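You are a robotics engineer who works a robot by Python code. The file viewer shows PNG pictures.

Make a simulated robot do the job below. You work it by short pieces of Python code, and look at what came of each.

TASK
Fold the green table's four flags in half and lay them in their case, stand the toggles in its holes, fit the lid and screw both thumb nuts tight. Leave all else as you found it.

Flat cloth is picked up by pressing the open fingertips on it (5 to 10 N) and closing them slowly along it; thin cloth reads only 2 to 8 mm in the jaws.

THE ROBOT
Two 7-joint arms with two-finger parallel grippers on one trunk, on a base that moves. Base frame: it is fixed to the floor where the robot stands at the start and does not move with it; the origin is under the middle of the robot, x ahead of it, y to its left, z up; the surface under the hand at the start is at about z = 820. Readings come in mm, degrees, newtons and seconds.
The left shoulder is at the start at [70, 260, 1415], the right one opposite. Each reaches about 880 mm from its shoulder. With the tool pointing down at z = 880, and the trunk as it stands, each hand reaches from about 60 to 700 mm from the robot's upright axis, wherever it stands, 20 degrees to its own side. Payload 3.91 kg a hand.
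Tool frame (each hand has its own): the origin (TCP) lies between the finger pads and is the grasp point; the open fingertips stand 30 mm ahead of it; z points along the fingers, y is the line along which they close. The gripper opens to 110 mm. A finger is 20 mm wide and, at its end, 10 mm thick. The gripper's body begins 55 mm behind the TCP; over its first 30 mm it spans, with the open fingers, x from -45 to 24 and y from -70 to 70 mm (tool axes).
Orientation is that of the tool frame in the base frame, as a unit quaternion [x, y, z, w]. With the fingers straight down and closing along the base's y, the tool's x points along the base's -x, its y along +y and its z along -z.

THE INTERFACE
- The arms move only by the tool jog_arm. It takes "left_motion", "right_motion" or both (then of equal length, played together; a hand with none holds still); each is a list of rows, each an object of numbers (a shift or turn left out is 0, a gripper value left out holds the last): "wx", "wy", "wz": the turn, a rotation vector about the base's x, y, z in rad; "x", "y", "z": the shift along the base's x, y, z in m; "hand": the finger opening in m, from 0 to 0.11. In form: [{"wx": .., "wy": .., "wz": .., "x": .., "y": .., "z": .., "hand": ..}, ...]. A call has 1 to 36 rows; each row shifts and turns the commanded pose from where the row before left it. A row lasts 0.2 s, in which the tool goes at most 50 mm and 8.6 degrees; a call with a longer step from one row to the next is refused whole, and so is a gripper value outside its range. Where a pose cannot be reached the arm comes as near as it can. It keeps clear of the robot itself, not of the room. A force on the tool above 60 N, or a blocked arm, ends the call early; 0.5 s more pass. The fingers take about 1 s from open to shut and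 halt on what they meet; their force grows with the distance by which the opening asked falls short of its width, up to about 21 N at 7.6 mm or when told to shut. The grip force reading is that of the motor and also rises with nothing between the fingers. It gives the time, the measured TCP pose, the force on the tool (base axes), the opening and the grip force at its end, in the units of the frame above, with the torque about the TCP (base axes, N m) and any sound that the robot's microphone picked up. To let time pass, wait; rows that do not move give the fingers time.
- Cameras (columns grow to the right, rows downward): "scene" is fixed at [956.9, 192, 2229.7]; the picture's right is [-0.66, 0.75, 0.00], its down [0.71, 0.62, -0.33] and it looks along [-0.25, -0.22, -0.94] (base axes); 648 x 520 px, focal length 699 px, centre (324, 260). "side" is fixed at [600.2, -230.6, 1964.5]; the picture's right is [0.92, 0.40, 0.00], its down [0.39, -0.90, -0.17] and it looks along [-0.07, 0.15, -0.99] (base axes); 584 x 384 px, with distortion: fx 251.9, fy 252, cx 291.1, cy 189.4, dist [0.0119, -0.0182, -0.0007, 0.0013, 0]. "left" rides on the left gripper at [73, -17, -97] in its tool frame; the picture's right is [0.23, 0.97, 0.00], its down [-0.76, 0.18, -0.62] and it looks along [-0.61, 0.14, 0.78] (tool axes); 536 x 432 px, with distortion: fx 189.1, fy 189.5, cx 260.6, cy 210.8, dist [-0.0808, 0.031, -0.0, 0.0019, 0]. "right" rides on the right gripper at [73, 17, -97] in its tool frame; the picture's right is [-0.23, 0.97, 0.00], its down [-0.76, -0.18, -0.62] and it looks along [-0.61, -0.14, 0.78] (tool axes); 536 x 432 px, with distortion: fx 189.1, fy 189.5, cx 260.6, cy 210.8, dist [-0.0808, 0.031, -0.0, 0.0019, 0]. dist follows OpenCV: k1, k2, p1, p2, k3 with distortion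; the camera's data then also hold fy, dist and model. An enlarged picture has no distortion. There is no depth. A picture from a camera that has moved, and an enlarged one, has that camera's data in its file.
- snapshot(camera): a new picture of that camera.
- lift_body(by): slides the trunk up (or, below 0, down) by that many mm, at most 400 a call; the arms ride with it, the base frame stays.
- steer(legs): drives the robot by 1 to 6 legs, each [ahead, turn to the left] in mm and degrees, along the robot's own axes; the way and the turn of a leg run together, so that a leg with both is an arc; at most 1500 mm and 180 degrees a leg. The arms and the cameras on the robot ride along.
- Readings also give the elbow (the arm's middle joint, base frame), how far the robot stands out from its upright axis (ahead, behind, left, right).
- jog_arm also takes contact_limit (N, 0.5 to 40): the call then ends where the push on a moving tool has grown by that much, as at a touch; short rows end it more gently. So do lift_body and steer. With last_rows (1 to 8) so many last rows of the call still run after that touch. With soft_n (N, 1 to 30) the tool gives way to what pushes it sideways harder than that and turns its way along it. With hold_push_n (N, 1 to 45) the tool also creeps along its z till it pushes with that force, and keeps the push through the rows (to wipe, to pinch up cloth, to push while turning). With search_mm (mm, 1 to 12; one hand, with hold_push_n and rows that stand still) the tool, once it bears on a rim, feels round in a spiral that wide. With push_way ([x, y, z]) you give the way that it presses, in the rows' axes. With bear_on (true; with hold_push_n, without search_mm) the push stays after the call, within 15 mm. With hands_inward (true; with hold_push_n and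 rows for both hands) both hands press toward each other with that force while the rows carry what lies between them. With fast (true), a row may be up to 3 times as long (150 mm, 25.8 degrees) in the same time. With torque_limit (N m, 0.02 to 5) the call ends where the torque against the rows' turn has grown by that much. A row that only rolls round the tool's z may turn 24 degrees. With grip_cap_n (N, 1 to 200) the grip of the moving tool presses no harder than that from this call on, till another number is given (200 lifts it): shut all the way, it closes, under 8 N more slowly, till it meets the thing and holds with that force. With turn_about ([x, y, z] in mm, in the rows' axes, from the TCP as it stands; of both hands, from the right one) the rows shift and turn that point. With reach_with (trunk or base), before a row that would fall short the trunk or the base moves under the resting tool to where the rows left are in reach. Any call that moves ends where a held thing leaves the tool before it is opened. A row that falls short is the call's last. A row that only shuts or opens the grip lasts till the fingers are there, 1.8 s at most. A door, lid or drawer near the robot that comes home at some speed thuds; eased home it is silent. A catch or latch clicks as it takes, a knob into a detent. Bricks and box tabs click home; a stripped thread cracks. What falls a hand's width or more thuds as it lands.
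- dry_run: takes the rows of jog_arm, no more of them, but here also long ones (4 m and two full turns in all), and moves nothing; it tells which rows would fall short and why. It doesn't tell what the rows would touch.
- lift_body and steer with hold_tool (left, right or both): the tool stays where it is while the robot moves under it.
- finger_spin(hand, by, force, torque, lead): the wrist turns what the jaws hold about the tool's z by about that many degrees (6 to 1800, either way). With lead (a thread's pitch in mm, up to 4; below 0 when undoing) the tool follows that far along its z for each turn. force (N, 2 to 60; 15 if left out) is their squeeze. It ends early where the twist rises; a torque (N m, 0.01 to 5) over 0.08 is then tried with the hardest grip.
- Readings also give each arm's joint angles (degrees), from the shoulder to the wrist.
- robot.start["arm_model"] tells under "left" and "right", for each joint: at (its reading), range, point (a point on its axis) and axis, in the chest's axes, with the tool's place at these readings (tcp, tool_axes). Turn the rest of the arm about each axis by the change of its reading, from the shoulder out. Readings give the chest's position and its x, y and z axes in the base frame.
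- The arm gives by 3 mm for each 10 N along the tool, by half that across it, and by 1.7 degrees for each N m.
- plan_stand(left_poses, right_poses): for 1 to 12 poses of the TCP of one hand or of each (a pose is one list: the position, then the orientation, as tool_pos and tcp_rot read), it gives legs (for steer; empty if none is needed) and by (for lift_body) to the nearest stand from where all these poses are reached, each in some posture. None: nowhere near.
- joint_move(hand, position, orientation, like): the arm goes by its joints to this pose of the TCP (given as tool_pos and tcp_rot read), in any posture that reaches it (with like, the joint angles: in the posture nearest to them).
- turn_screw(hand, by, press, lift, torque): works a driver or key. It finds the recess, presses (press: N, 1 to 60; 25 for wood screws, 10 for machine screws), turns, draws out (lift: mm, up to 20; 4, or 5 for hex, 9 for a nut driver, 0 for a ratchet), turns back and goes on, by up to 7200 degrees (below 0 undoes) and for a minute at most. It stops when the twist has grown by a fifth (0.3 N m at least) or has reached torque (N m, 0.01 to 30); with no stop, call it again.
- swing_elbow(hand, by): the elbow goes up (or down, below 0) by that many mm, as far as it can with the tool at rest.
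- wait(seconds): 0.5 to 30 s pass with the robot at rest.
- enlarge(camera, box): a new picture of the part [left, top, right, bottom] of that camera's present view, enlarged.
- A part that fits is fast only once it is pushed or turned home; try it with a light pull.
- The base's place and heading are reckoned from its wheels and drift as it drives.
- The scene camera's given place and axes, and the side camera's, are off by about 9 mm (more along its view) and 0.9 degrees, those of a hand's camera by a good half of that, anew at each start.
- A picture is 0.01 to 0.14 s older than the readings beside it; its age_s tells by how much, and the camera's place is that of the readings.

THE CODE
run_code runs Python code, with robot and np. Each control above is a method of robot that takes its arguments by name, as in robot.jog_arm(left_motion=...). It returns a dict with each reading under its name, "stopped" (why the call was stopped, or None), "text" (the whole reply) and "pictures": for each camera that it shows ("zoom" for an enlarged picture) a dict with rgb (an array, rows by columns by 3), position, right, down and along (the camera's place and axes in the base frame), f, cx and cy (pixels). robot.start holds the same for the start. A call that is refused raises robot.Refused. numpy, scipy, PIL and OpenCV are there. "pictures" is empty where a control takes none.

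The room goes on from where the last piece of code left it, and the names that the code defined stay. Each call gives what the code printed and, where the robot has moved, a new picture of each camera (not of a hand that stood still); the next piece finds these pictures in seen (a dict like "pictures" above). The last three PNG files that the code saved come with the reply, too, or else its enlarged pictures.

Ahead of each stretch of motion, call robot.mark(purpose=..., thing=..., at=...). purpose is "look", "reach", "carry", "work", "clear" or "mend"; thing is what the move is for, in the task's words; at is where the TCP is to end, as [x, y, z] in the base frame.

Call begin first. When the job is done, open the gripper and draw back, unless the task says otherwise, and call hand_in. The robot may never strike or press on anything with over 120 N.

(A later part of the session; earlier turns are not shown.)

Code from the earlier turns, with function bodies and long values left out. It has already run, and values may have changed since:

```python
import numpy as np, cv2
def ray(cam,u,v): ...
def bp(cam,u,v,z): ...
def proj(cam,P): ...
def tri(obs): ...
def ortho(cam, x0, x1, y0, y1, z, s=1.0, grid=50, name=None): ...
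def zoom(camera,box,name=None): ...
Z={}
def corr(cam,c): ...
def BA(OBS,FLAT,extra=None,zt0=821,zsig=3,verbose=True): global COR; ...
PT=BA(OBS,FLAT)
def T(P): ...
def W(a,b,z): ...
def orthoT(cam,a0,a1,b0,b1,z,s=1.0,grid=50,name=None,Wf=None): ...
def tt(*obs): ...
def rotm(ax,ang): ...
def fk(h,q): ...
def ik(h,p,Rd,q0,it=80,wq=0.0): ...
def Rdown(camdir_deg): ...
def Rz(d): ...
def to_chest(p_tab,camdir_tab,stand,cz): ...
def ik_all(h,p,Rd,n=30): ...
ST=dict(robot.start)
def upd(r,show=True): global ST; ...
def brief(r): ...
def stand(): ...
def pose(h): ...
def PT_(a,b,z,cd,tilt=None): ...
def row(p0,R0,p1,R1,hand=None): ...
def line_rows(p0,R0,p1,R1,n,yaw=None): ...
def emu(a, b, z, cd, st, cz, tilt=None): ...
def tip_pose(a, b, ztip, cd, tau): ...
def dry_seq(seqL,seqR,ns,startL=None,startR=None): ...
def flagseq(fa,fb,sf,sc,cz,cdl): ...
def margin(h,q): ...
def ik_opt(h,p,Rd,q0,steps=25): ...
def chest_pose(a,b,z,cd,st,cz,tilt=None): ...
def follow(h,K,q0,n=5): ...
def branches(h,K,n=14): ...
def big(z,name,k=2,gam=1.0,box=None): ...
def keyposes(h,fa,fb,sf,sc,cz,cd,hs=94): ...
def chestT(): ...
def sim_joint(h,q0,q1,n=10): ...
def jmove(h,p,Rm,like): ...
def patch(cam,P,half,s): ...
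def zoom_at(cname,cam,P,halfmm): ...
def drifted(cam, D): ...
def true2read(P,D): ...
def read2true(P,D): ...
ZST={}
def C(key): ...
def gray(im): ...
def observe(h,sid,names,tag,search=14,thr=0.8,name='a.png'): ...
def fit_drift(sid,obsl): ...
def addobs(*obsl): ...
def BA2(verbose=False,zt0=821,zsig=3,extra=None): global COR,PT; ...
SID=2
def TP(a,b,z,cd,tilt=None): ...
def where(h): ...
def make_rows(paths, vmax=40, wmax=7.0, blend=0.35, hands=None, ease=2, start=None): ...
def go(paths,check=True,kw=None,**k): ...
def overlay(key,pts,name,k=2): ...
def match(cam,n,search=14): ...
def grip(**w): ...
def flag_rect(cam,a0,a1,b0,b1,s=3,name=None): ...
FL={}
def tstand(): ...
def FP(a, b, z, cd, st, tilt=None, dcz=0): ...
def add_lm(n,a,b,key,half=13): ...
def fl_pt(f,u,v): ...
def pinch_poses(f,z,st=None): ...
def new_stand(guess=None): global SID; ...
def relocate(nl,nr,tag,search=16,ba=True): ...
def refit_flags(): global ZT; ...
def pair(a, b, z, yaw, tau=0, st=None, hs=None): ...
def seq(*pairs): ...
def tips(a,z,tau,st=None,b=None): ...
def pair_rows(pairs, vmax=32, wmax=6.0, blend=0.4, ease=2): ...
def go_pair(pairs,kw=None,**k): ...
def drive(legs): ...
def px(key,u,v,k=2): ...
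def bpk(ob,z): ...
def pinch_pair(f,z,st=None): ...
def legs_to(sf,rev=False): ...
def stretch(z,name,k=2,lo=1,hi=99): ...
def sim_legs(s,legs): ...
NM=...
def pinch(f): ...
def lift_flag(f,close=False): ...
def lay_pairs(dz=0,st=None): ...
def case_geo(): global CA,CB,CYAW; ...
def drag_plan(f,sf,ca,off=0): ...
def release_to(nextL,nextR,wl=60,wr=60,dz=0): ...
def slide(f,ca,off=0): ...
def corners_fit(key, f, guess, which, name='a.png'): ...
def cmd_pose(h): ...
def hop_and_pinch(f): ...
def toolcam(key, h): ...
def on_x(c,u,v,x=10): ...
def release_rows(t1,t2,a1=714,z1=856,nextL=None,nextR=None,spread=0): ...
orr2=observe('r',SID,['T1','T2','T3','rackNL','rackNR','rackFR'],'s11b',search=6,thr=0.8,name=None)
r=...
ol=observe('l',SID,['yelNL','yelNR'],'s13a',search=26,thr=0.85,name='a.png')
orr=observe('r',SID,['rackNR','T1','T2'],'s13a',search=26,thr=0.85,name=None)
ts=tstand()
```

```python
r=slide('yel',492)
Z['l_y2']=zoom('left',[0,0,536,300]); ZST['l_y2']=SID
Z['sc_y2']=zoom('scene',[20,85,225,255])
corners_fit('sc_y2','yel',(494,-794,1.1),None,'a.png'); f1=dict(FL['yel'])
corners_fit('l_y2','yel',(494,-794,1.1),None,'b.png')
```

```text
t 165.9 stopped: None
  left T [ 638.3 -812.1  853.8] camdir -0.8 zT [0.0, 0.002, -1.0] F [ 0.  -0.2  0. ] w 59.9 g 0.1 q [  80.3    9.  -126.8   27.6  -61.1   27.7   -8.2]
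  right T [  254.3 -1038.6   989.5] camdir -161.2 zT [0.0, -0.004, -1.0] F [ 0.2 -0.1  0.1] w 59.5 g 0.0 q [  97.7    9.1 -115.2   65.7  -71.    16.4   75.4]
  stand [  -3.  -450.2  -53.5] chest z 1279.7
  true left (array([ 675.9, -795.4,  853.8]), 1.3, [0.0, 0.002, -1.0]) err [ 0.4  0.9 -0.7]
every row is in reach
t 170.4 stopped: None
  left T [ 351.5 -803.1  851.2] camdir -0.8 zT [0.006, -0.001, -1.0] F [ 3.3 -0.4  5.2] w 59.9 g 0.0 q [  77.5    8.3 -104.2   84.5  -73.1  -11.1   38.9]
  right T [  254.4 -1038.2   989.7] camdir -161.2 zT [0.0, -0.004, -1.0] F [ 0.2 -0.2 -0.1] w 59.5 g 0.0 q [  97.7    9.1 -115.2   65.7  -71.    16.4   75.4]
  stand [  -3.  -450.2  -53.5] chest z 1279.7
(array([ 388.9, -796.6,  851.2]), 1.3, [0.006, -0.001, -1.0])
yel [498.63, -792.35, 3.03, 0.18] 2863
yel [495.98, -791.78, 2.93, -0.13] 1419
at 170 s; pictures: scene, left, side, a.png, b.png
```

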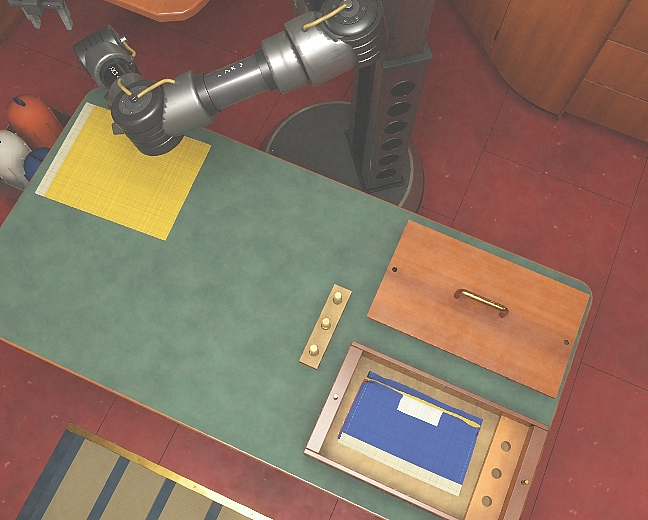

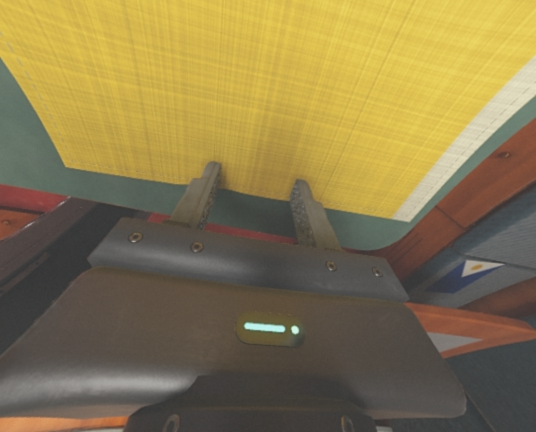

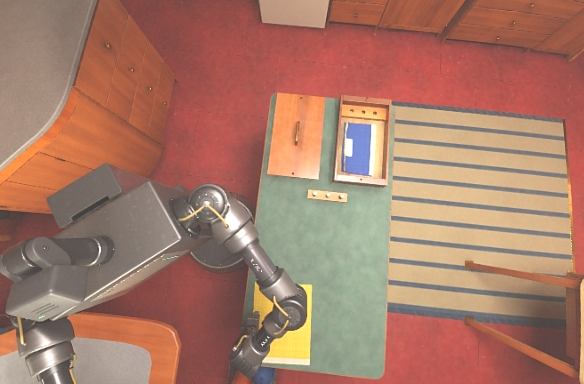

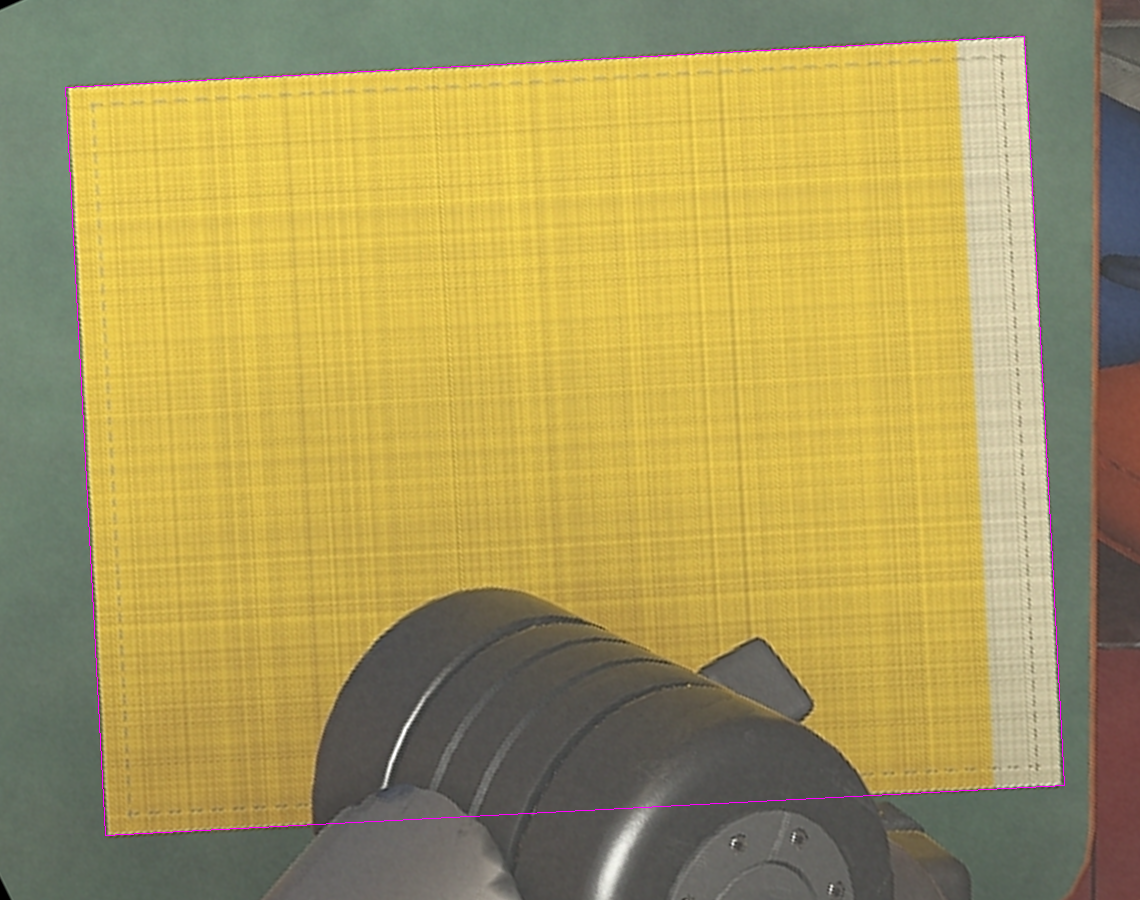

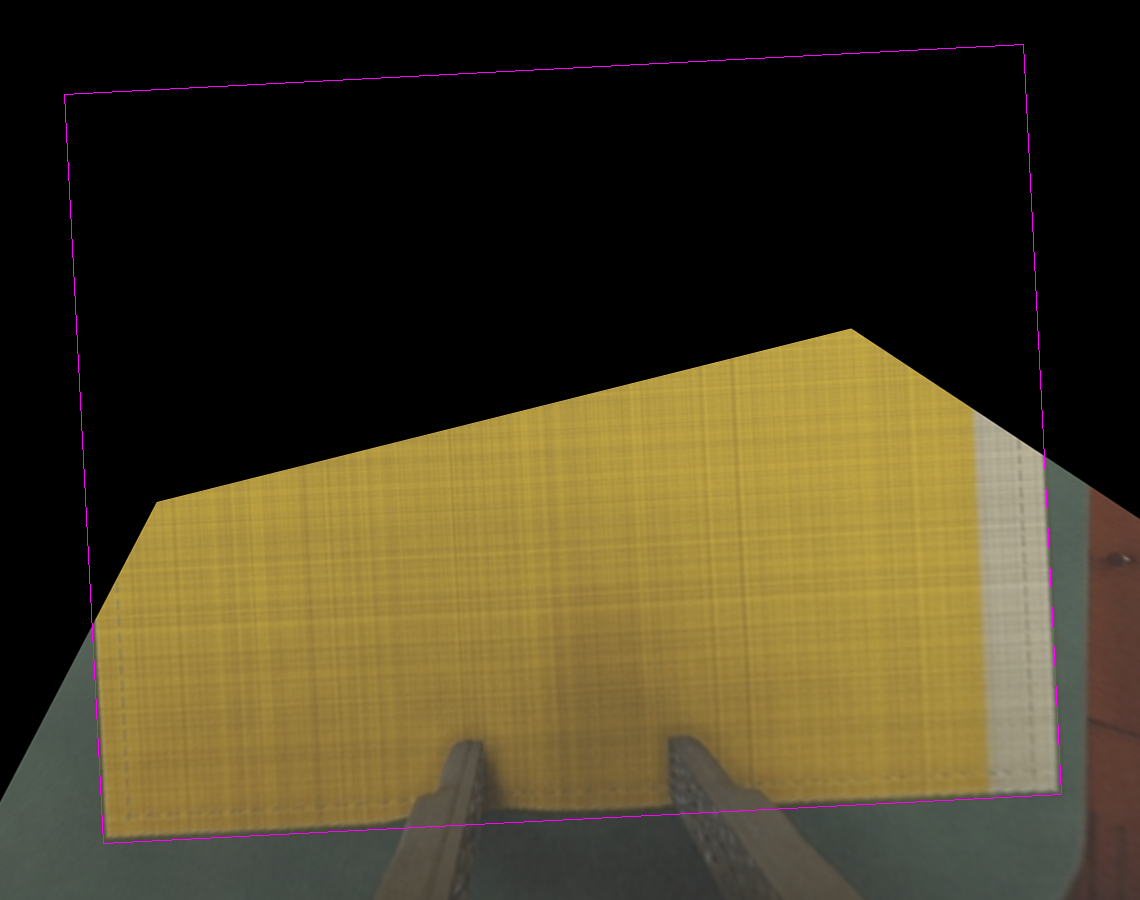

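```python
FL['yel']=dict(c=np.array([498.0,-792.0]),yaw=3.0)
r=hop_and_pinch('yel')
```

```text
every row is in reach
t 173.5 stopped: None
  left T [ 553.5 -800.8  854.4] camdir 0.7 zT [-0.005, 0.005, -1.0] F [-0.2  0.2  0.3] w 59.9 g 0.0 q [  82.    18.4 -111.6   60.7  -65.4    5.     9. ]
  right T [ 366.6 -803.9  854. ] camdir -178.9 zT [0.0, 0.0, -1.0] F [ 0.2 -0.3 -0.1] w 59.5 g 0.0 q [  80.4  -18.2 -114.2   55.7  -67.4    4.   112.1]
  stand [  -3.  -450.2  -53.5] chest z 1279.1
[array([-1.1, -0.3, -0.1]), array([-0.1, -0.1, -0.5])]
t 177.8 stopped: None
  left T [ 553.4 -799.8  851.3] camdir 1.0 zT [0.0, 0.0, -1.0] F [-0.5  2.   7.8] w 2.0 g 18.9 q [  81.4   18.4 -111.4   60.3  -65.     4.5    9. ]
  right T [ 366.2 -803.5  850.9] camdir -179.0 zT [0.004, -0.003, -1.0] F [-0.4  0.7  6.9] w 2.0 g 20.6 q [  79.9  -18.3 -114.3   55.   -67.1    3.7  111.7]
  stand [  -3.  -450.2  -53.5] chest z 1279.1
(array([ 590.6, -786.1,  851.3]), 3.0, [0.0, 0.0, -1.0]) (array([ 403.6, -796.5,  850.9]), -177.0, [0.004, -0.002, -1.0])
at 178 s; pictures: scene, right, left, side
```

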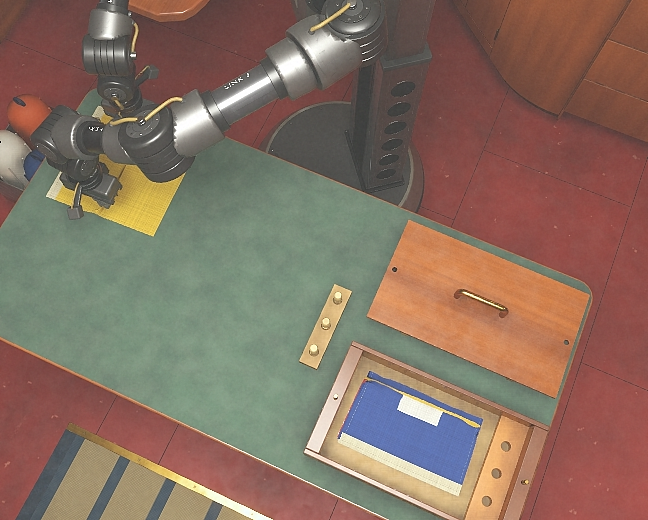

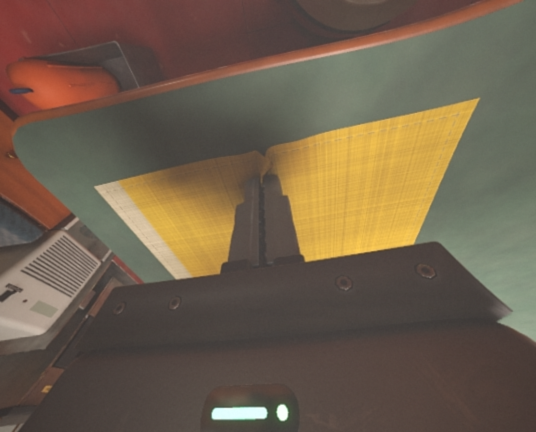

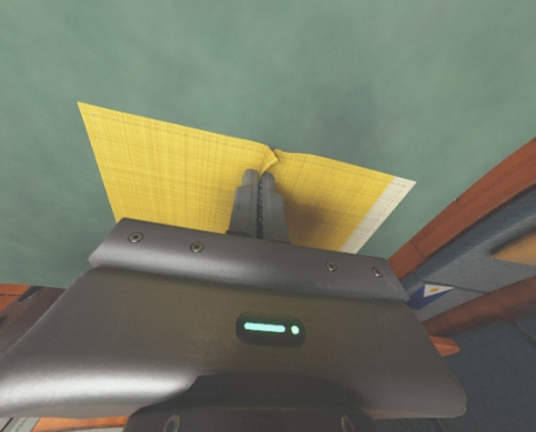

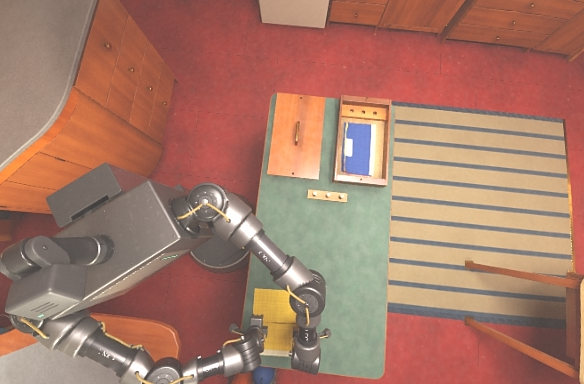

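```python
def best_margin(h,a,b,z,cds,st,cz,q0=(90,15,-115,60,-65,10,0)):
    out=[]
    for cd in cds:
        p,Rd=chest_pose(a,b,z,cd,st,cz); q=np.array(q0,float); q[6]=np.clip(-(cd-st[2])+60 if False else 0,-160,160)
        q,e=ik_opt(h,p,Rd,q); out.append((margin(h,q)[:6].min() if e<0.5 else -e,q))
    return max(out,key=lambda o:o[0])
TGT={'T3':(710,-231,885,[90]),'T1':(590,-230,885,[90]),'H3':(843,185,890,[90]),'H3hi':(843,185,975,[90]),'lid0':(484,45,880,[90]),'lid0hi':(484,45,985,[90]),'lid1':(787,39,930,[90]),'N1':(400,-10,853,[0]),'N1hi':(400,-10,960,[0]),'N2':(487,1,853,[0]),'sR':(786,-151,922,[0]),'sL':(788,229,922,[45])}
for b0 in(-50,-90):
  for hd in(-32,-38,-45):
    for cz in(1280,1330):
        print(b0,hd,cz,{k:int(best_margin('left',*v,(35,b0,hd),cz)[0]) for k,v in TGT.items()})
```

```text
-50 -32 1280 {'T3': 20, 'T1': 22, 'H3': 20, 'H3hi': 15, 'lid0': 11, 'lid0hi': -13, 'lid1': 19, 'N1': 7, 'N1hi': -31, 'N2': 18, 'sR': 14, 'sL': 18}
-50 -32 1330 {'T3': 14, 'T1': 23, 'H3': 12, 'H3hi': 18, 'lid0': 18, 'lid0hi': 4, 'lid1': 21, 'N1': 16, 'N1hi': -10, 'N2': 23, 'sR': 4, 'sL': 22}
-50 -38 1280 {'T3': 22, 'T1': 22, 'H3': 21, 'H3hi': 14, 'lid0': 7, 'lid0hi': -29, 'lid1': 18, 'N1': 3, 'N1hi': -50, 'N2': 14, 'sR': 20, 'sL': 17}
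-50 -38 1330 {'T3': 23, 'T1': 24, 'H3': 26, 'H3hi': 17, 'lid0': 15, 'lid0hi': -8, 'lid1': 21, 'N1': 12, 'N1hi': -27, 'N2': 22, 'sR': 22, 'sL': 22}
-50 -45 1280 {'T3': 22, 'T1': 23, 'H3': 20, 'H3hi': 11, 'lid0': 3, 'lid0hi': -45, 'lid1': 17, 'N1': -10, 'N1hi': -70, 'N2': 10, 'sR': 20, 'sL': 14}
-50 -45 1330 {'T3': 23, 'T1': 24, 'H3': 27, 'H3hi': 17, 'lid0': 11, 'lid0hi': -25, 'lid1': 21, 'N1': 9, 'N1hi': -46, 'N2': 18, 'sR': 22, 'sL': 21}
-90 -32 1280 {'T3': 22, 'T1': 22, 'H3': 17, 'H3hi': 14, 'lid0': 9, 'lid0hi': -20, 'lid1': 18, 'N1': 4, 'N1hi': -47, 'N2': 16, 'sR': 19, 'sL': 18}
-90 -32 1330 {'T3': 23, 'T1': 22, 'H3': 9, 'H3hi': 18, 'lid0': 17, 'lid0hi': 3, 'lid1': 21, 'N1': 13, 'N1hi': -25, 'N2': 23, 'sR': 20, 'sL': 22}
-90 -38 1280 {'T3': 21, 'T1': 23, 'H3': 21, 'H3hi': 13, 'lid0': 6, 'lid0hi': -35, 'lid1': 17, 'N1': -6, 'N1hi': -64, 'N2': 12, 'sR': 20, 'sL': 16}
-90 -38 1330 {'T3': 23, 'T1': 23, 'H3': 24, 'H3hi': 18, 'lid0': 13, 'lid0hi': -14, 'lid1': 21, 'N1': 10, 'N1hi': -41, 'N2': 20, 'sR': 22, 'sL': 22}
-90 -45 1280 {'T3': 21, 'T1': 22, 'H3': 21, 'H3hi': 11, 'lid0': 3, 'lid0hi': -48, 'lid1': 16, 'N1': -19, 'N1hi': -82, 'N2': 8, 'sR': 20, 'sL': 13}
-90 -45 1330 {'T3': 23, 'T1': 23, 'H3': 28, 'H3hi': 16, 'lid0': 11, 'lid0hi': -28, 'lid1': 20, 'N1': 7, 'N1hi': -57, 'N2': 16, 'sR': 23, 'sL': 22}
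at 178 s; pictures: none, as the robot has not moved
```

```python
SCASE=np.array([35,-55,4.])
r=lift_flag('yel',close=True)
if r and min(ST['left_width'],ST['right_width'])>1:
    ts=tstand(); lg=[[-60,-90-ts[2]],[-347,0],[0,95/1.012]]; sim_legs(ts,lg)
    robot.mark(purpose='carry',thing=NM['yel'],at=tips(718,864,25)['right'][0].tolist())
    r=drive(lg)
    orr=observe('r',SID,['T1','T2','T3','rackNL','rackNR','rackFR'],'s14a',search=28,thr=0.8,name='a.png')
    ol=observe('l',SID,['H1','H2','H3'],'s14a',search=22,thr=0.8,name='b.png')
```

```text
18 every row is in reach
t 181.9 stopped: None
  left T [ 467.5 -919.  1087.5] camdir 18.3 zT [0.064, -0.198, -0.978] F [-0.2  0.1  0.1] w 2.0 g 18.5 q [ 105.     7.9 -107.7   68.   -71.9   11.6   43.7]
  right T [ 290.9 -978.3 1087.7] camdir -161.6 zT [0.06, -0.198, -0.978] F [ 0.1 -0.  -0.1] w 2.0 g 20.5 q [ 113.1    3.4 -118.2   83.7  -68.    13.9   97.4]
  stand [  -3.  -450.2  -53.5] chest z 1279.6
    [   2.5 -401.2  -90. ]
    [  2.5 -54.2 -90. ]
    [  2.5 -54.2   3.9]
t 191.0 stopped: None
  left T [ 650.8   95.9 1087.2] camdir 76.7 zT [0.198, -0.054, -0.979] F [ 0.  -0.3  0.1] w 2.0 g 18.6 q [ 104.9    7.9 -107.7   67.6  -71.9   11.9   43.3]
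  right T [ 607.4  -85.7 1087.5] camdir -103.2 zT [0.198, -0.049, -0.979] F [ 0.2 -0.3  0.3] w 2.0 g 21.2 q [ 113.     3.6 -117.9   83.8  -68.1   13.9   97.2]
  stand [  4.2 -54.3   4.9] chest z 1279.6
planned [  2.5 -54.2   3.9] reckoned [ 21.6 -60.8   5. ]
T2 0.88 [14.8 -6. ] | T3 0.89 [14.8 -6.2] | rackFR 0.88 [14.8 -6.2] | 
H1 0.74 [14.8 -6.8] | H2 0.87 [15. -7.] | H3 0.91 [15.2 -7. ] |
at 192 s; pictures: scene, right, left, side, a.png, b.png
```

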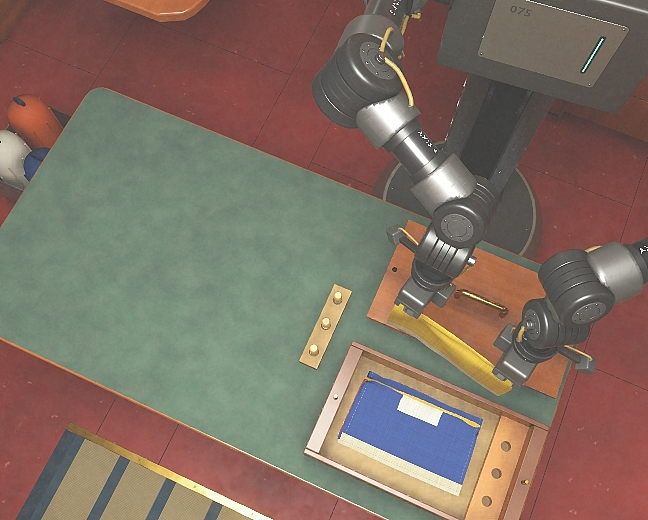

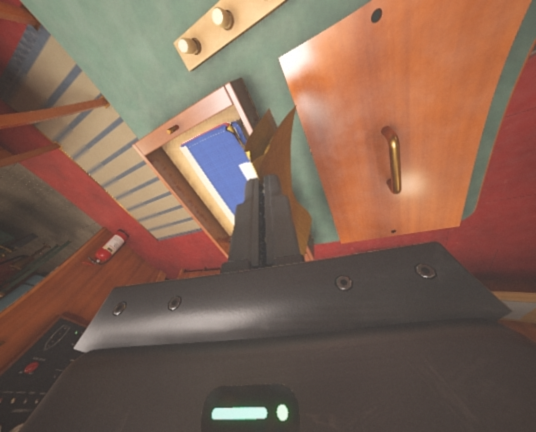

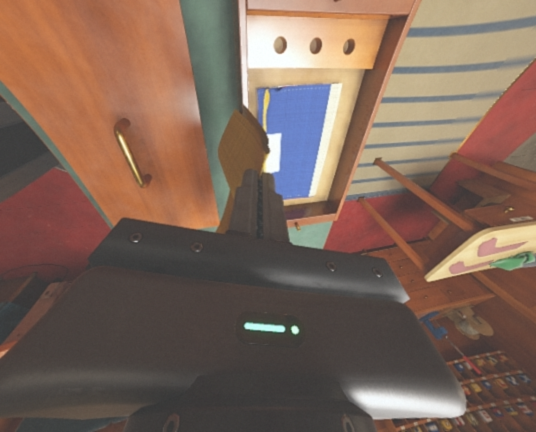

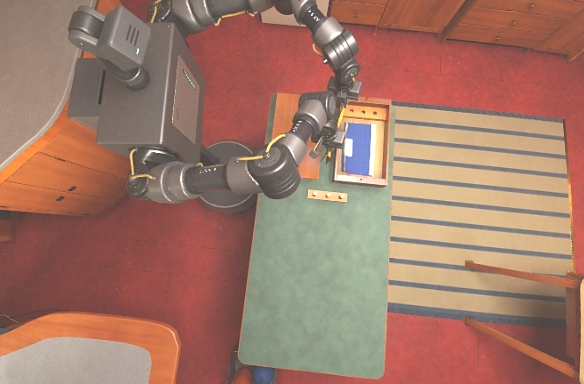

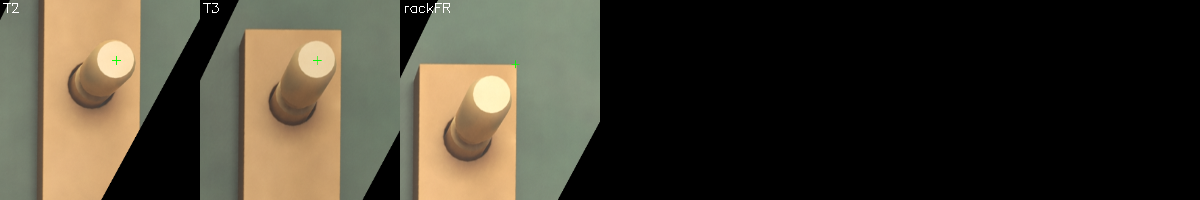

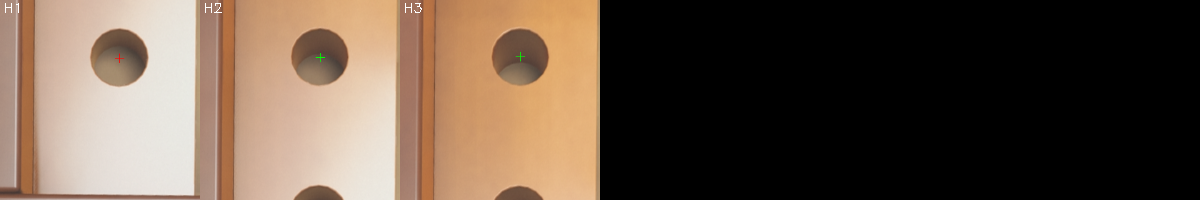

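```python
fit_drift(SID,[ol,orr]); ts=tstand(); print(ts)
r=drive([[35-ts[0],0]])
if not r['stopped']: r=go_pair([tips(854,1050,35)],vmax=30,wmax=5.5)
ol=observe('l',SID,['H2','H3','T1'],'s15a',search=10,thr=0.75,name=None)
orr=observe('r',SID,['H2','H3'],'s15a',search=10,thr=0.75,name=None)
Z['r_15a']=zoom('right',[230,0,450,200]);ZST['r_15a']=SID;big(Z['r_15a'],'a.png',2,0.7)
Z['l_15a']=zoom('left',[20,40,300,250]);ZST['l_15a']=SID;big(Z['l_15a'],'b.png',2,0.7)
```

```text
drift [2.49, 1.55, 0.21] rms 0.25
[  6.7 -55.3   5.1]
t 193.1 stopped: None
  left T [ 681.4   98.9 1085.8] camdir 76.8 zT [0.196, -0.053, -0.979] F [ 0.3 -0.1  0. ] w 2.0 g 19.2 q [ 104.9    7.9 -107.7   67.5  -71.9   11.9   43.3]
  right T [ 638.1  -82.9 1086.4] camdir -103.2 zT [0.196, -0.05, -0.979] F [0.1 0.1 0. ] w 2.0 g 21.3 q [ 113.     3.6 -117.9   83.7  -68.1   13.9   97.1]
  stand [ 36.8 -52.4   4.7] chest z 1279.5
planned [ 34.9 -52.8   5.1] reckoned [ 39.3 -53.3   4.9]
t 196.0 stopped: None
  left T [ 833.6   99.  1075.3] camdir 89.2 zT [0.577, -0.005, -0.817] F [-0.5 -0.5  0.5] w 2.0 g 18.8 q [  96.1   -5.6 -114.8   29.7  -52.4    4.7   38. ]
  right T [ 832.   -87.  1076.1] camdir -90.5 zT [0.576, -0.004, -0.817] F [ 0.  -0.2  0.8] w 2.0 g 20.8 q [ 101.4   -4.5 -127.1   43.1  -51.5    4.8   62.1]
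  stand [ 36.6 -52.5   4.7] chest z 1280.1
  true left (array([ 835.5,  101.1, 1075.3]), 89.4, [0.577, -0.003, -0.817]) err [-1.7 -1.   0.7]
  true right (array([ 834.6,  -84.9, 1076.1]), -90.3, [0.576, -0.001, -0.817]) err [-1.4 -0.9  1.5]
H2 0.83 [-0.5 -0.2] | H3 0.84 [-0.5 -0.2] | T1 0.77 [-1.5  1. ] | 
H2 0.80 [0.  0.5] | H3 0.93 [-0.2  0.8] |
at 197 s; pictures: scene, right, left, side, a.png, b.png
```

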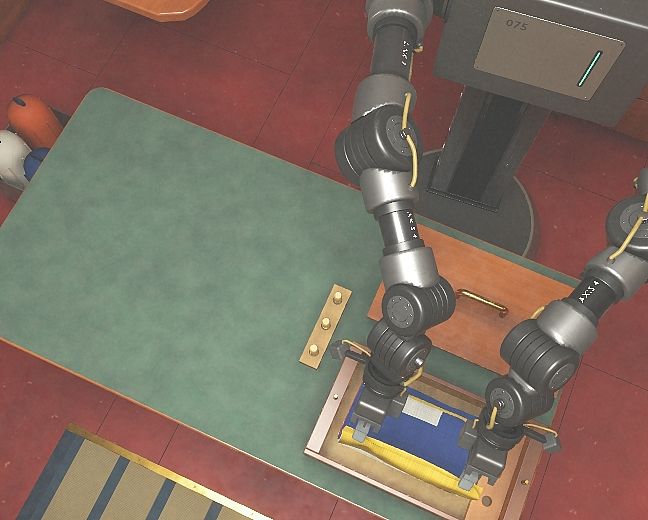

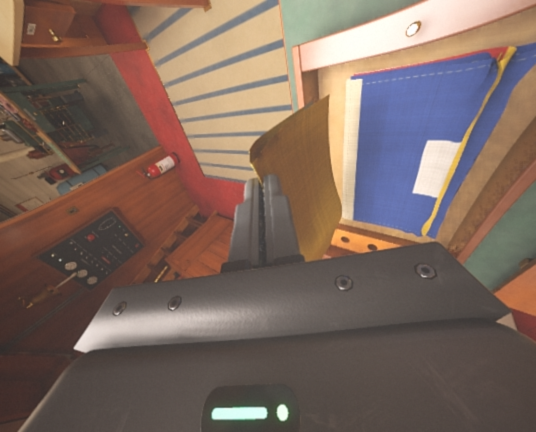

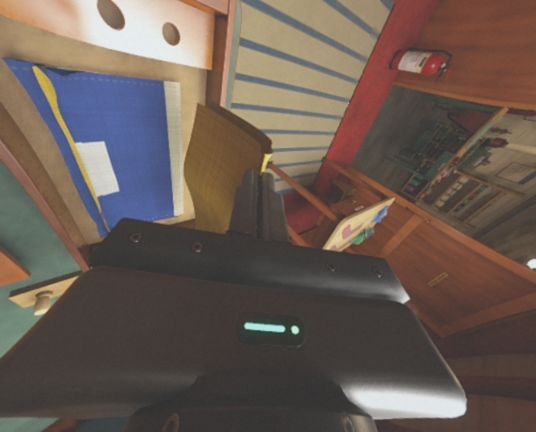

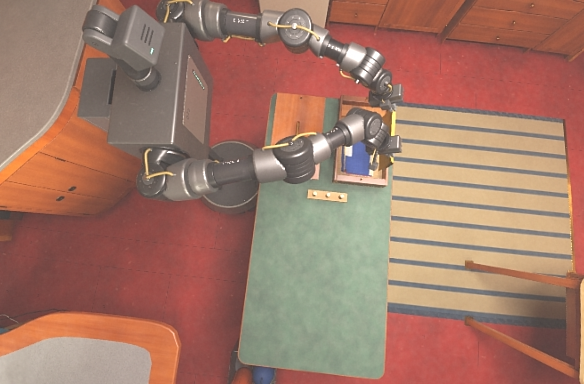

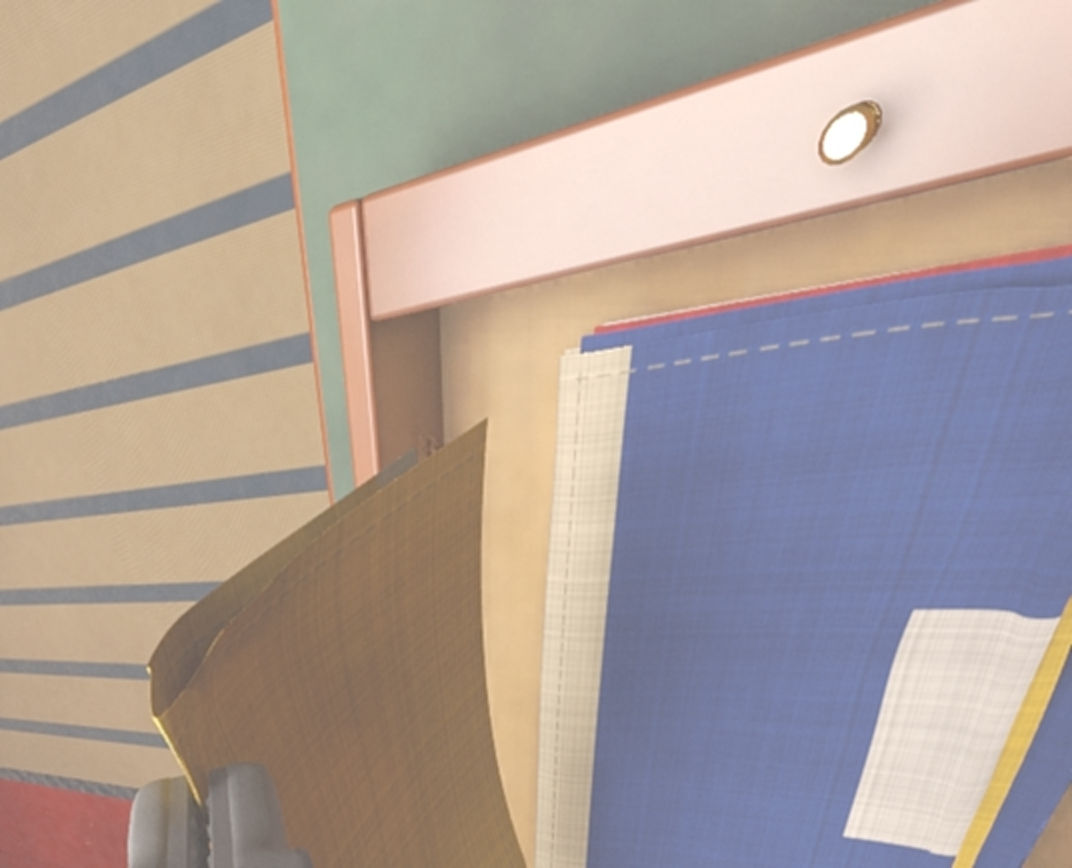

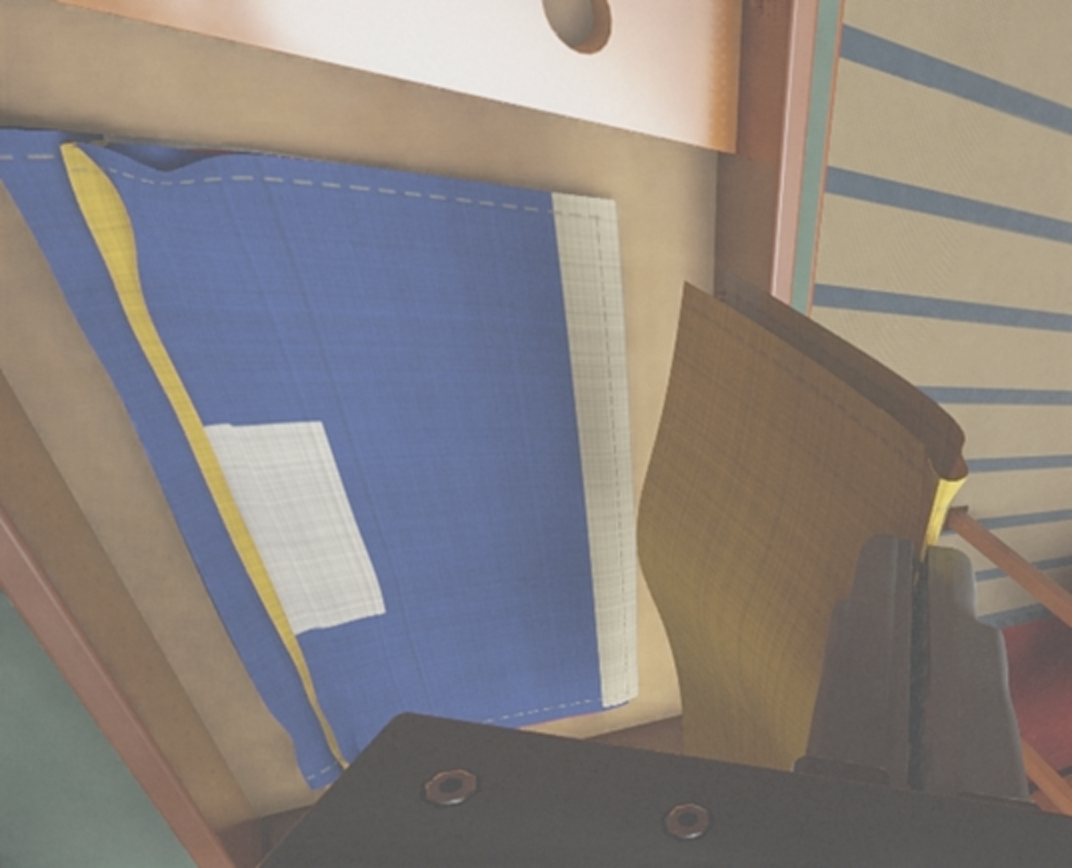

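```python
orr['studR']=px('r_15a',845,135)
fit_drift(SID,[ol,orr]); addobs(ol,orr); print(tstand(),where('left'),where('right'))
r=go_pair([tips(871,961,36),tips(833,947,35),tips(790,912,31),tips(752,879,27),tips(719,863,24)],vmax=18,blend=0.3)
Z['sc_t']=zoom('scene',[300,350,530,520]);big(Z['sc_t'],'a.png',1.6,0.8)
Z['r_t']=zoom('right',[140,100,350,260]);ZST['r_t']=SID;big(Z['r_t'],'b.png',1.6,0.8)
```

```text
drift [3.78, 0.88, 0.35] rms 0.35
[ 39.9 -55.4   5. ] (array([ 835.9,  100.8, 1075.3]), 89.5, [0.577, -0.002, -0.817]) (array([ 835.5,  -85.1, 1076.1]), -90.2, [0.576, -0.0, -0.817])
t 201.1 stopped: None
  left T [704.7 100.8 890.7] camdir 89.4 zT [0.403, -0.004, -0.915] F [-0.1 -0.5  0.1] w 2.0 g 18.9 q [  85.7    6.2 -116.7   63.7  -50.   -11.7   54.4]
  right T [702.3 -85.2 889.7] camdir -90.8 zT [0.405, -0.005, -0.914] F [ 0.3 -0.3  0.8] w 2.0 g 21.1 q [  86.     3.6 -117.    65.8  -55.3  -15.5   69.9]
  stand [ 36.6 -52.5   4.7] chest z 1279.4
  true left (array([707.1, 101.9, 890.7]), 89.7, [0.403, -0.002, -0.915]) err [-0.4  0.3  0.3]
  true right (array([705.8, -84.1, 889.7]), -90.5, [0.405, -0.003, -0.914]) err [-0.5  0.2 -0.7]
at 201 s; pictures: scene, right, left, side, a.png, b.png
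```

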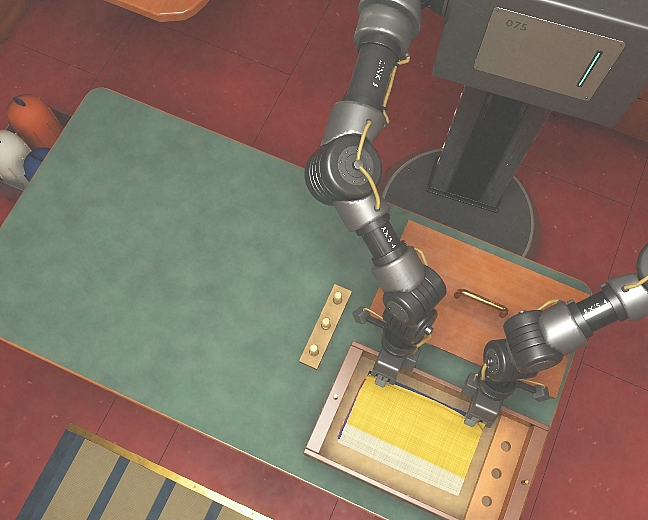

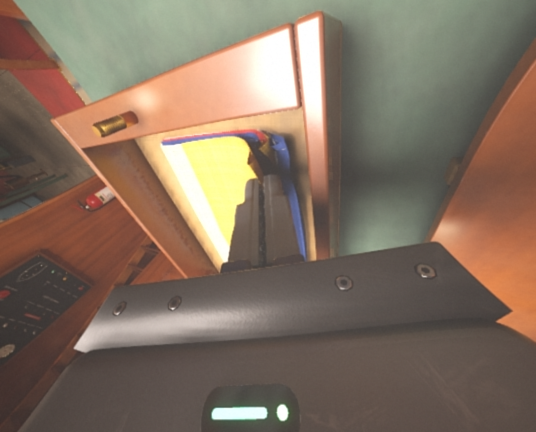

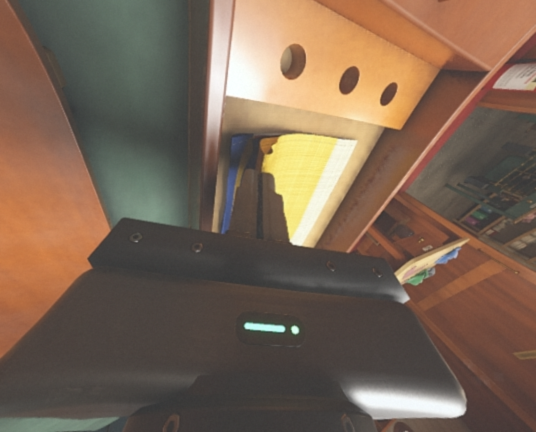

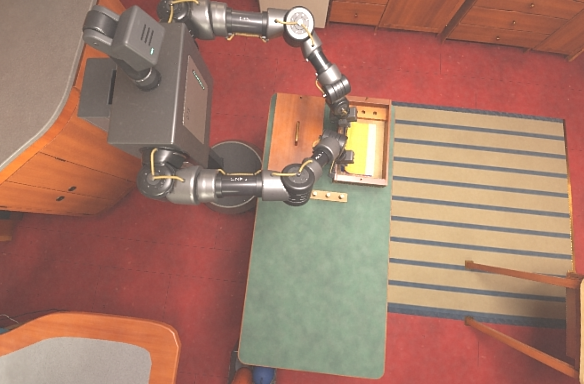

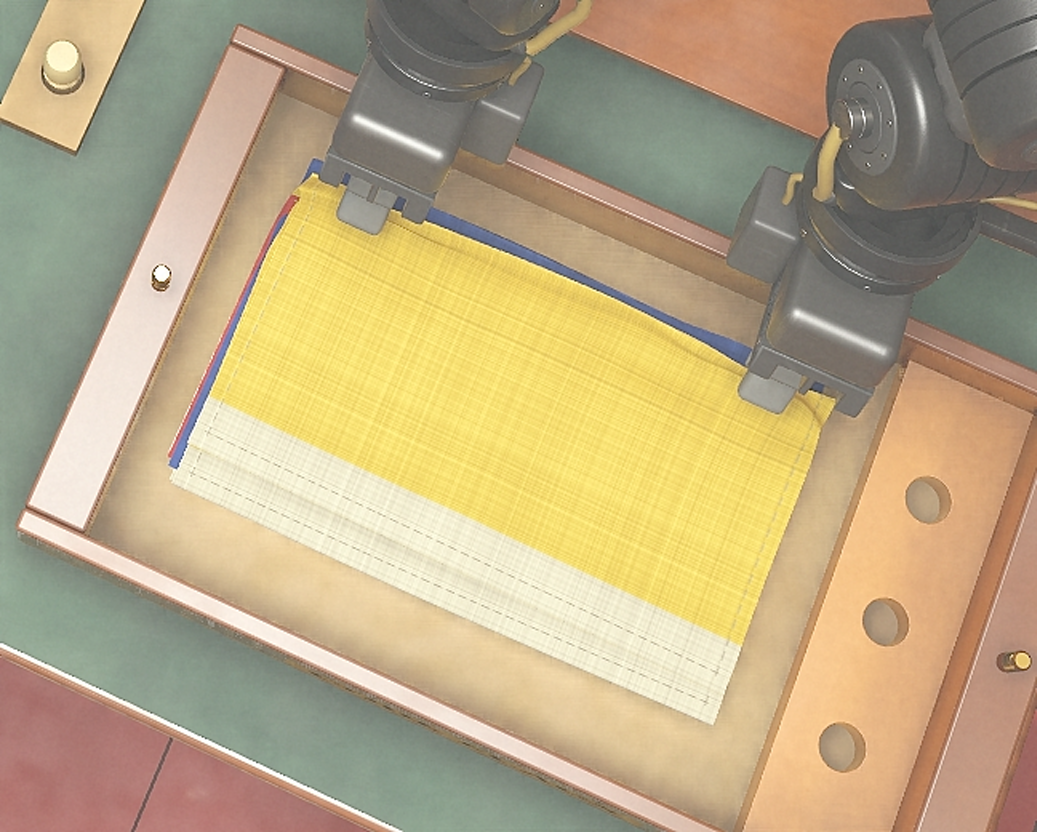

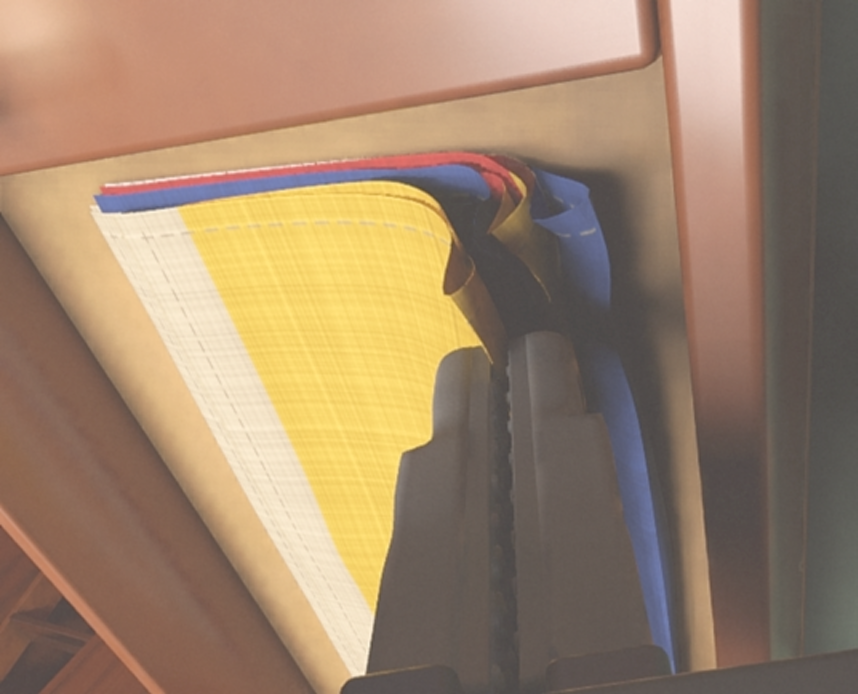

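```python
ts=tstand(); sf=np.array([ts[0]-1,ts[1]-2,-33.]); t3=T(PT['T3'])
nl=FP(t3[0],t3[1],975,90,sf); nr=FP(440,-540,1010,225,sf)
u=[tips(711,874,18),tips(706,940,16)]
r1=make_rows(seq(u[0]),vmax=10,wmax=5,ease=1)
r2=make_rows({'left':[u[1]['left'],nl],'right':[u[1]['right'],nr]},vmax=30,wmax=6.5,blend=0.3,start=u[0])
r2['left_motion'][3]['hand']=0.036
rows={k:r1[k]+r2[k] for k in r1}
t=robot.dry_run(**rows)['text']; print(t)
if t.startswith('every'):
    robot.mark(purpose='clear',thing=NM['yel'],at=u[1]['right'][0].tolist())
    r=grip(left=13,right=13); r=upd(robot.jog_arm(**rows))
    robot.mark(purpose='reach',thing='toggle',at=TP(t3[0],t3[1],876,90)[0].tolist())
    r=drive([[0,(sf[2]-ts[2])/1.012]])
Z['sc_t']=zoom('scene',[315,355,515,520])
orthoT(C('sc_t'),660,905,-150,170,840,3.4,20,'a.png')
Z['sd_t']=zoom('side',[315,110,405,185]);big(Z['sd_t'],'b.png',1.6,1.2)
```

```text
every row is in reach
t 201.6 stopped: None
  left T [704.9 100.9 890.4] camdir 89.4 zT [0.404, -0.003, -0.915] F [ 0.2 -0.3  0.1] w 12.9 g 0.1 q [  85.7    6.1 -116.7   63.6  -49.9  -11.7   54.4]
  right T [702.7 -85.2 889.5] camdir -90.8 zT [0.405, -0.005, -0.914] F [ 0.2 -0.4  0.6] w 12.9 g 0.1 q [  86.     3.5 -117.    65.7  -55.2  -15.4   69.9]
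  stand [ 36.6 -52.5   4.7] chest z 1279.4
t 205.0 stopped: None
  left T [673.3 220.8 975.9] camdir 127.7 zT [0.006, -0.002, -1.0] F [ 0.4 -0.2 -0.2] w 35.8 g 0.1 q [  94.1   12.3 -114.6   52.3  -72.9   17.4   74.8]
  right T [ 648.9 -189.1 1010.6] camdir -97.1 zT [0.003, -0.001, -1.0] F [ 0.3 -0.1 -0.1] w 12.9 g 0.0 q [ 101.5   17.2 -115.1   78.1  -70.9   14.9   73. ]
  stand [ 36.6 -52.5   4.7] chest z 1279.8
t 207.6 stopped: None
  left T [ 702.5 -246.4  975.3] camdir 88.6 zT [0.006, -0.001, -1.0] F [-0.3 -0.2 -0.1] w 35.8 g 0.1 q [  94.    11.8 -114.8   51.5  -73.1   17.6   74.4]
  right T [ 424.4 -548.8 1009.9] camdir -136.3 zT [0.002, -0.001, -1.0] F [ 0.1 -0.3  0.2] w 12.9 g 0.1 q [ 101.4   17.2 -115.1   78.1  -70.9   14.8   72.9]
  stand [ 32.9 -49.5 -34.4] chest z 1279.9
planned [ 39.9 -55.4 -32.5] reckoned [ 36.2 -52.5 -32.8]
at 208 s; pictures: scene, right, left, side, a.png, b.png
```

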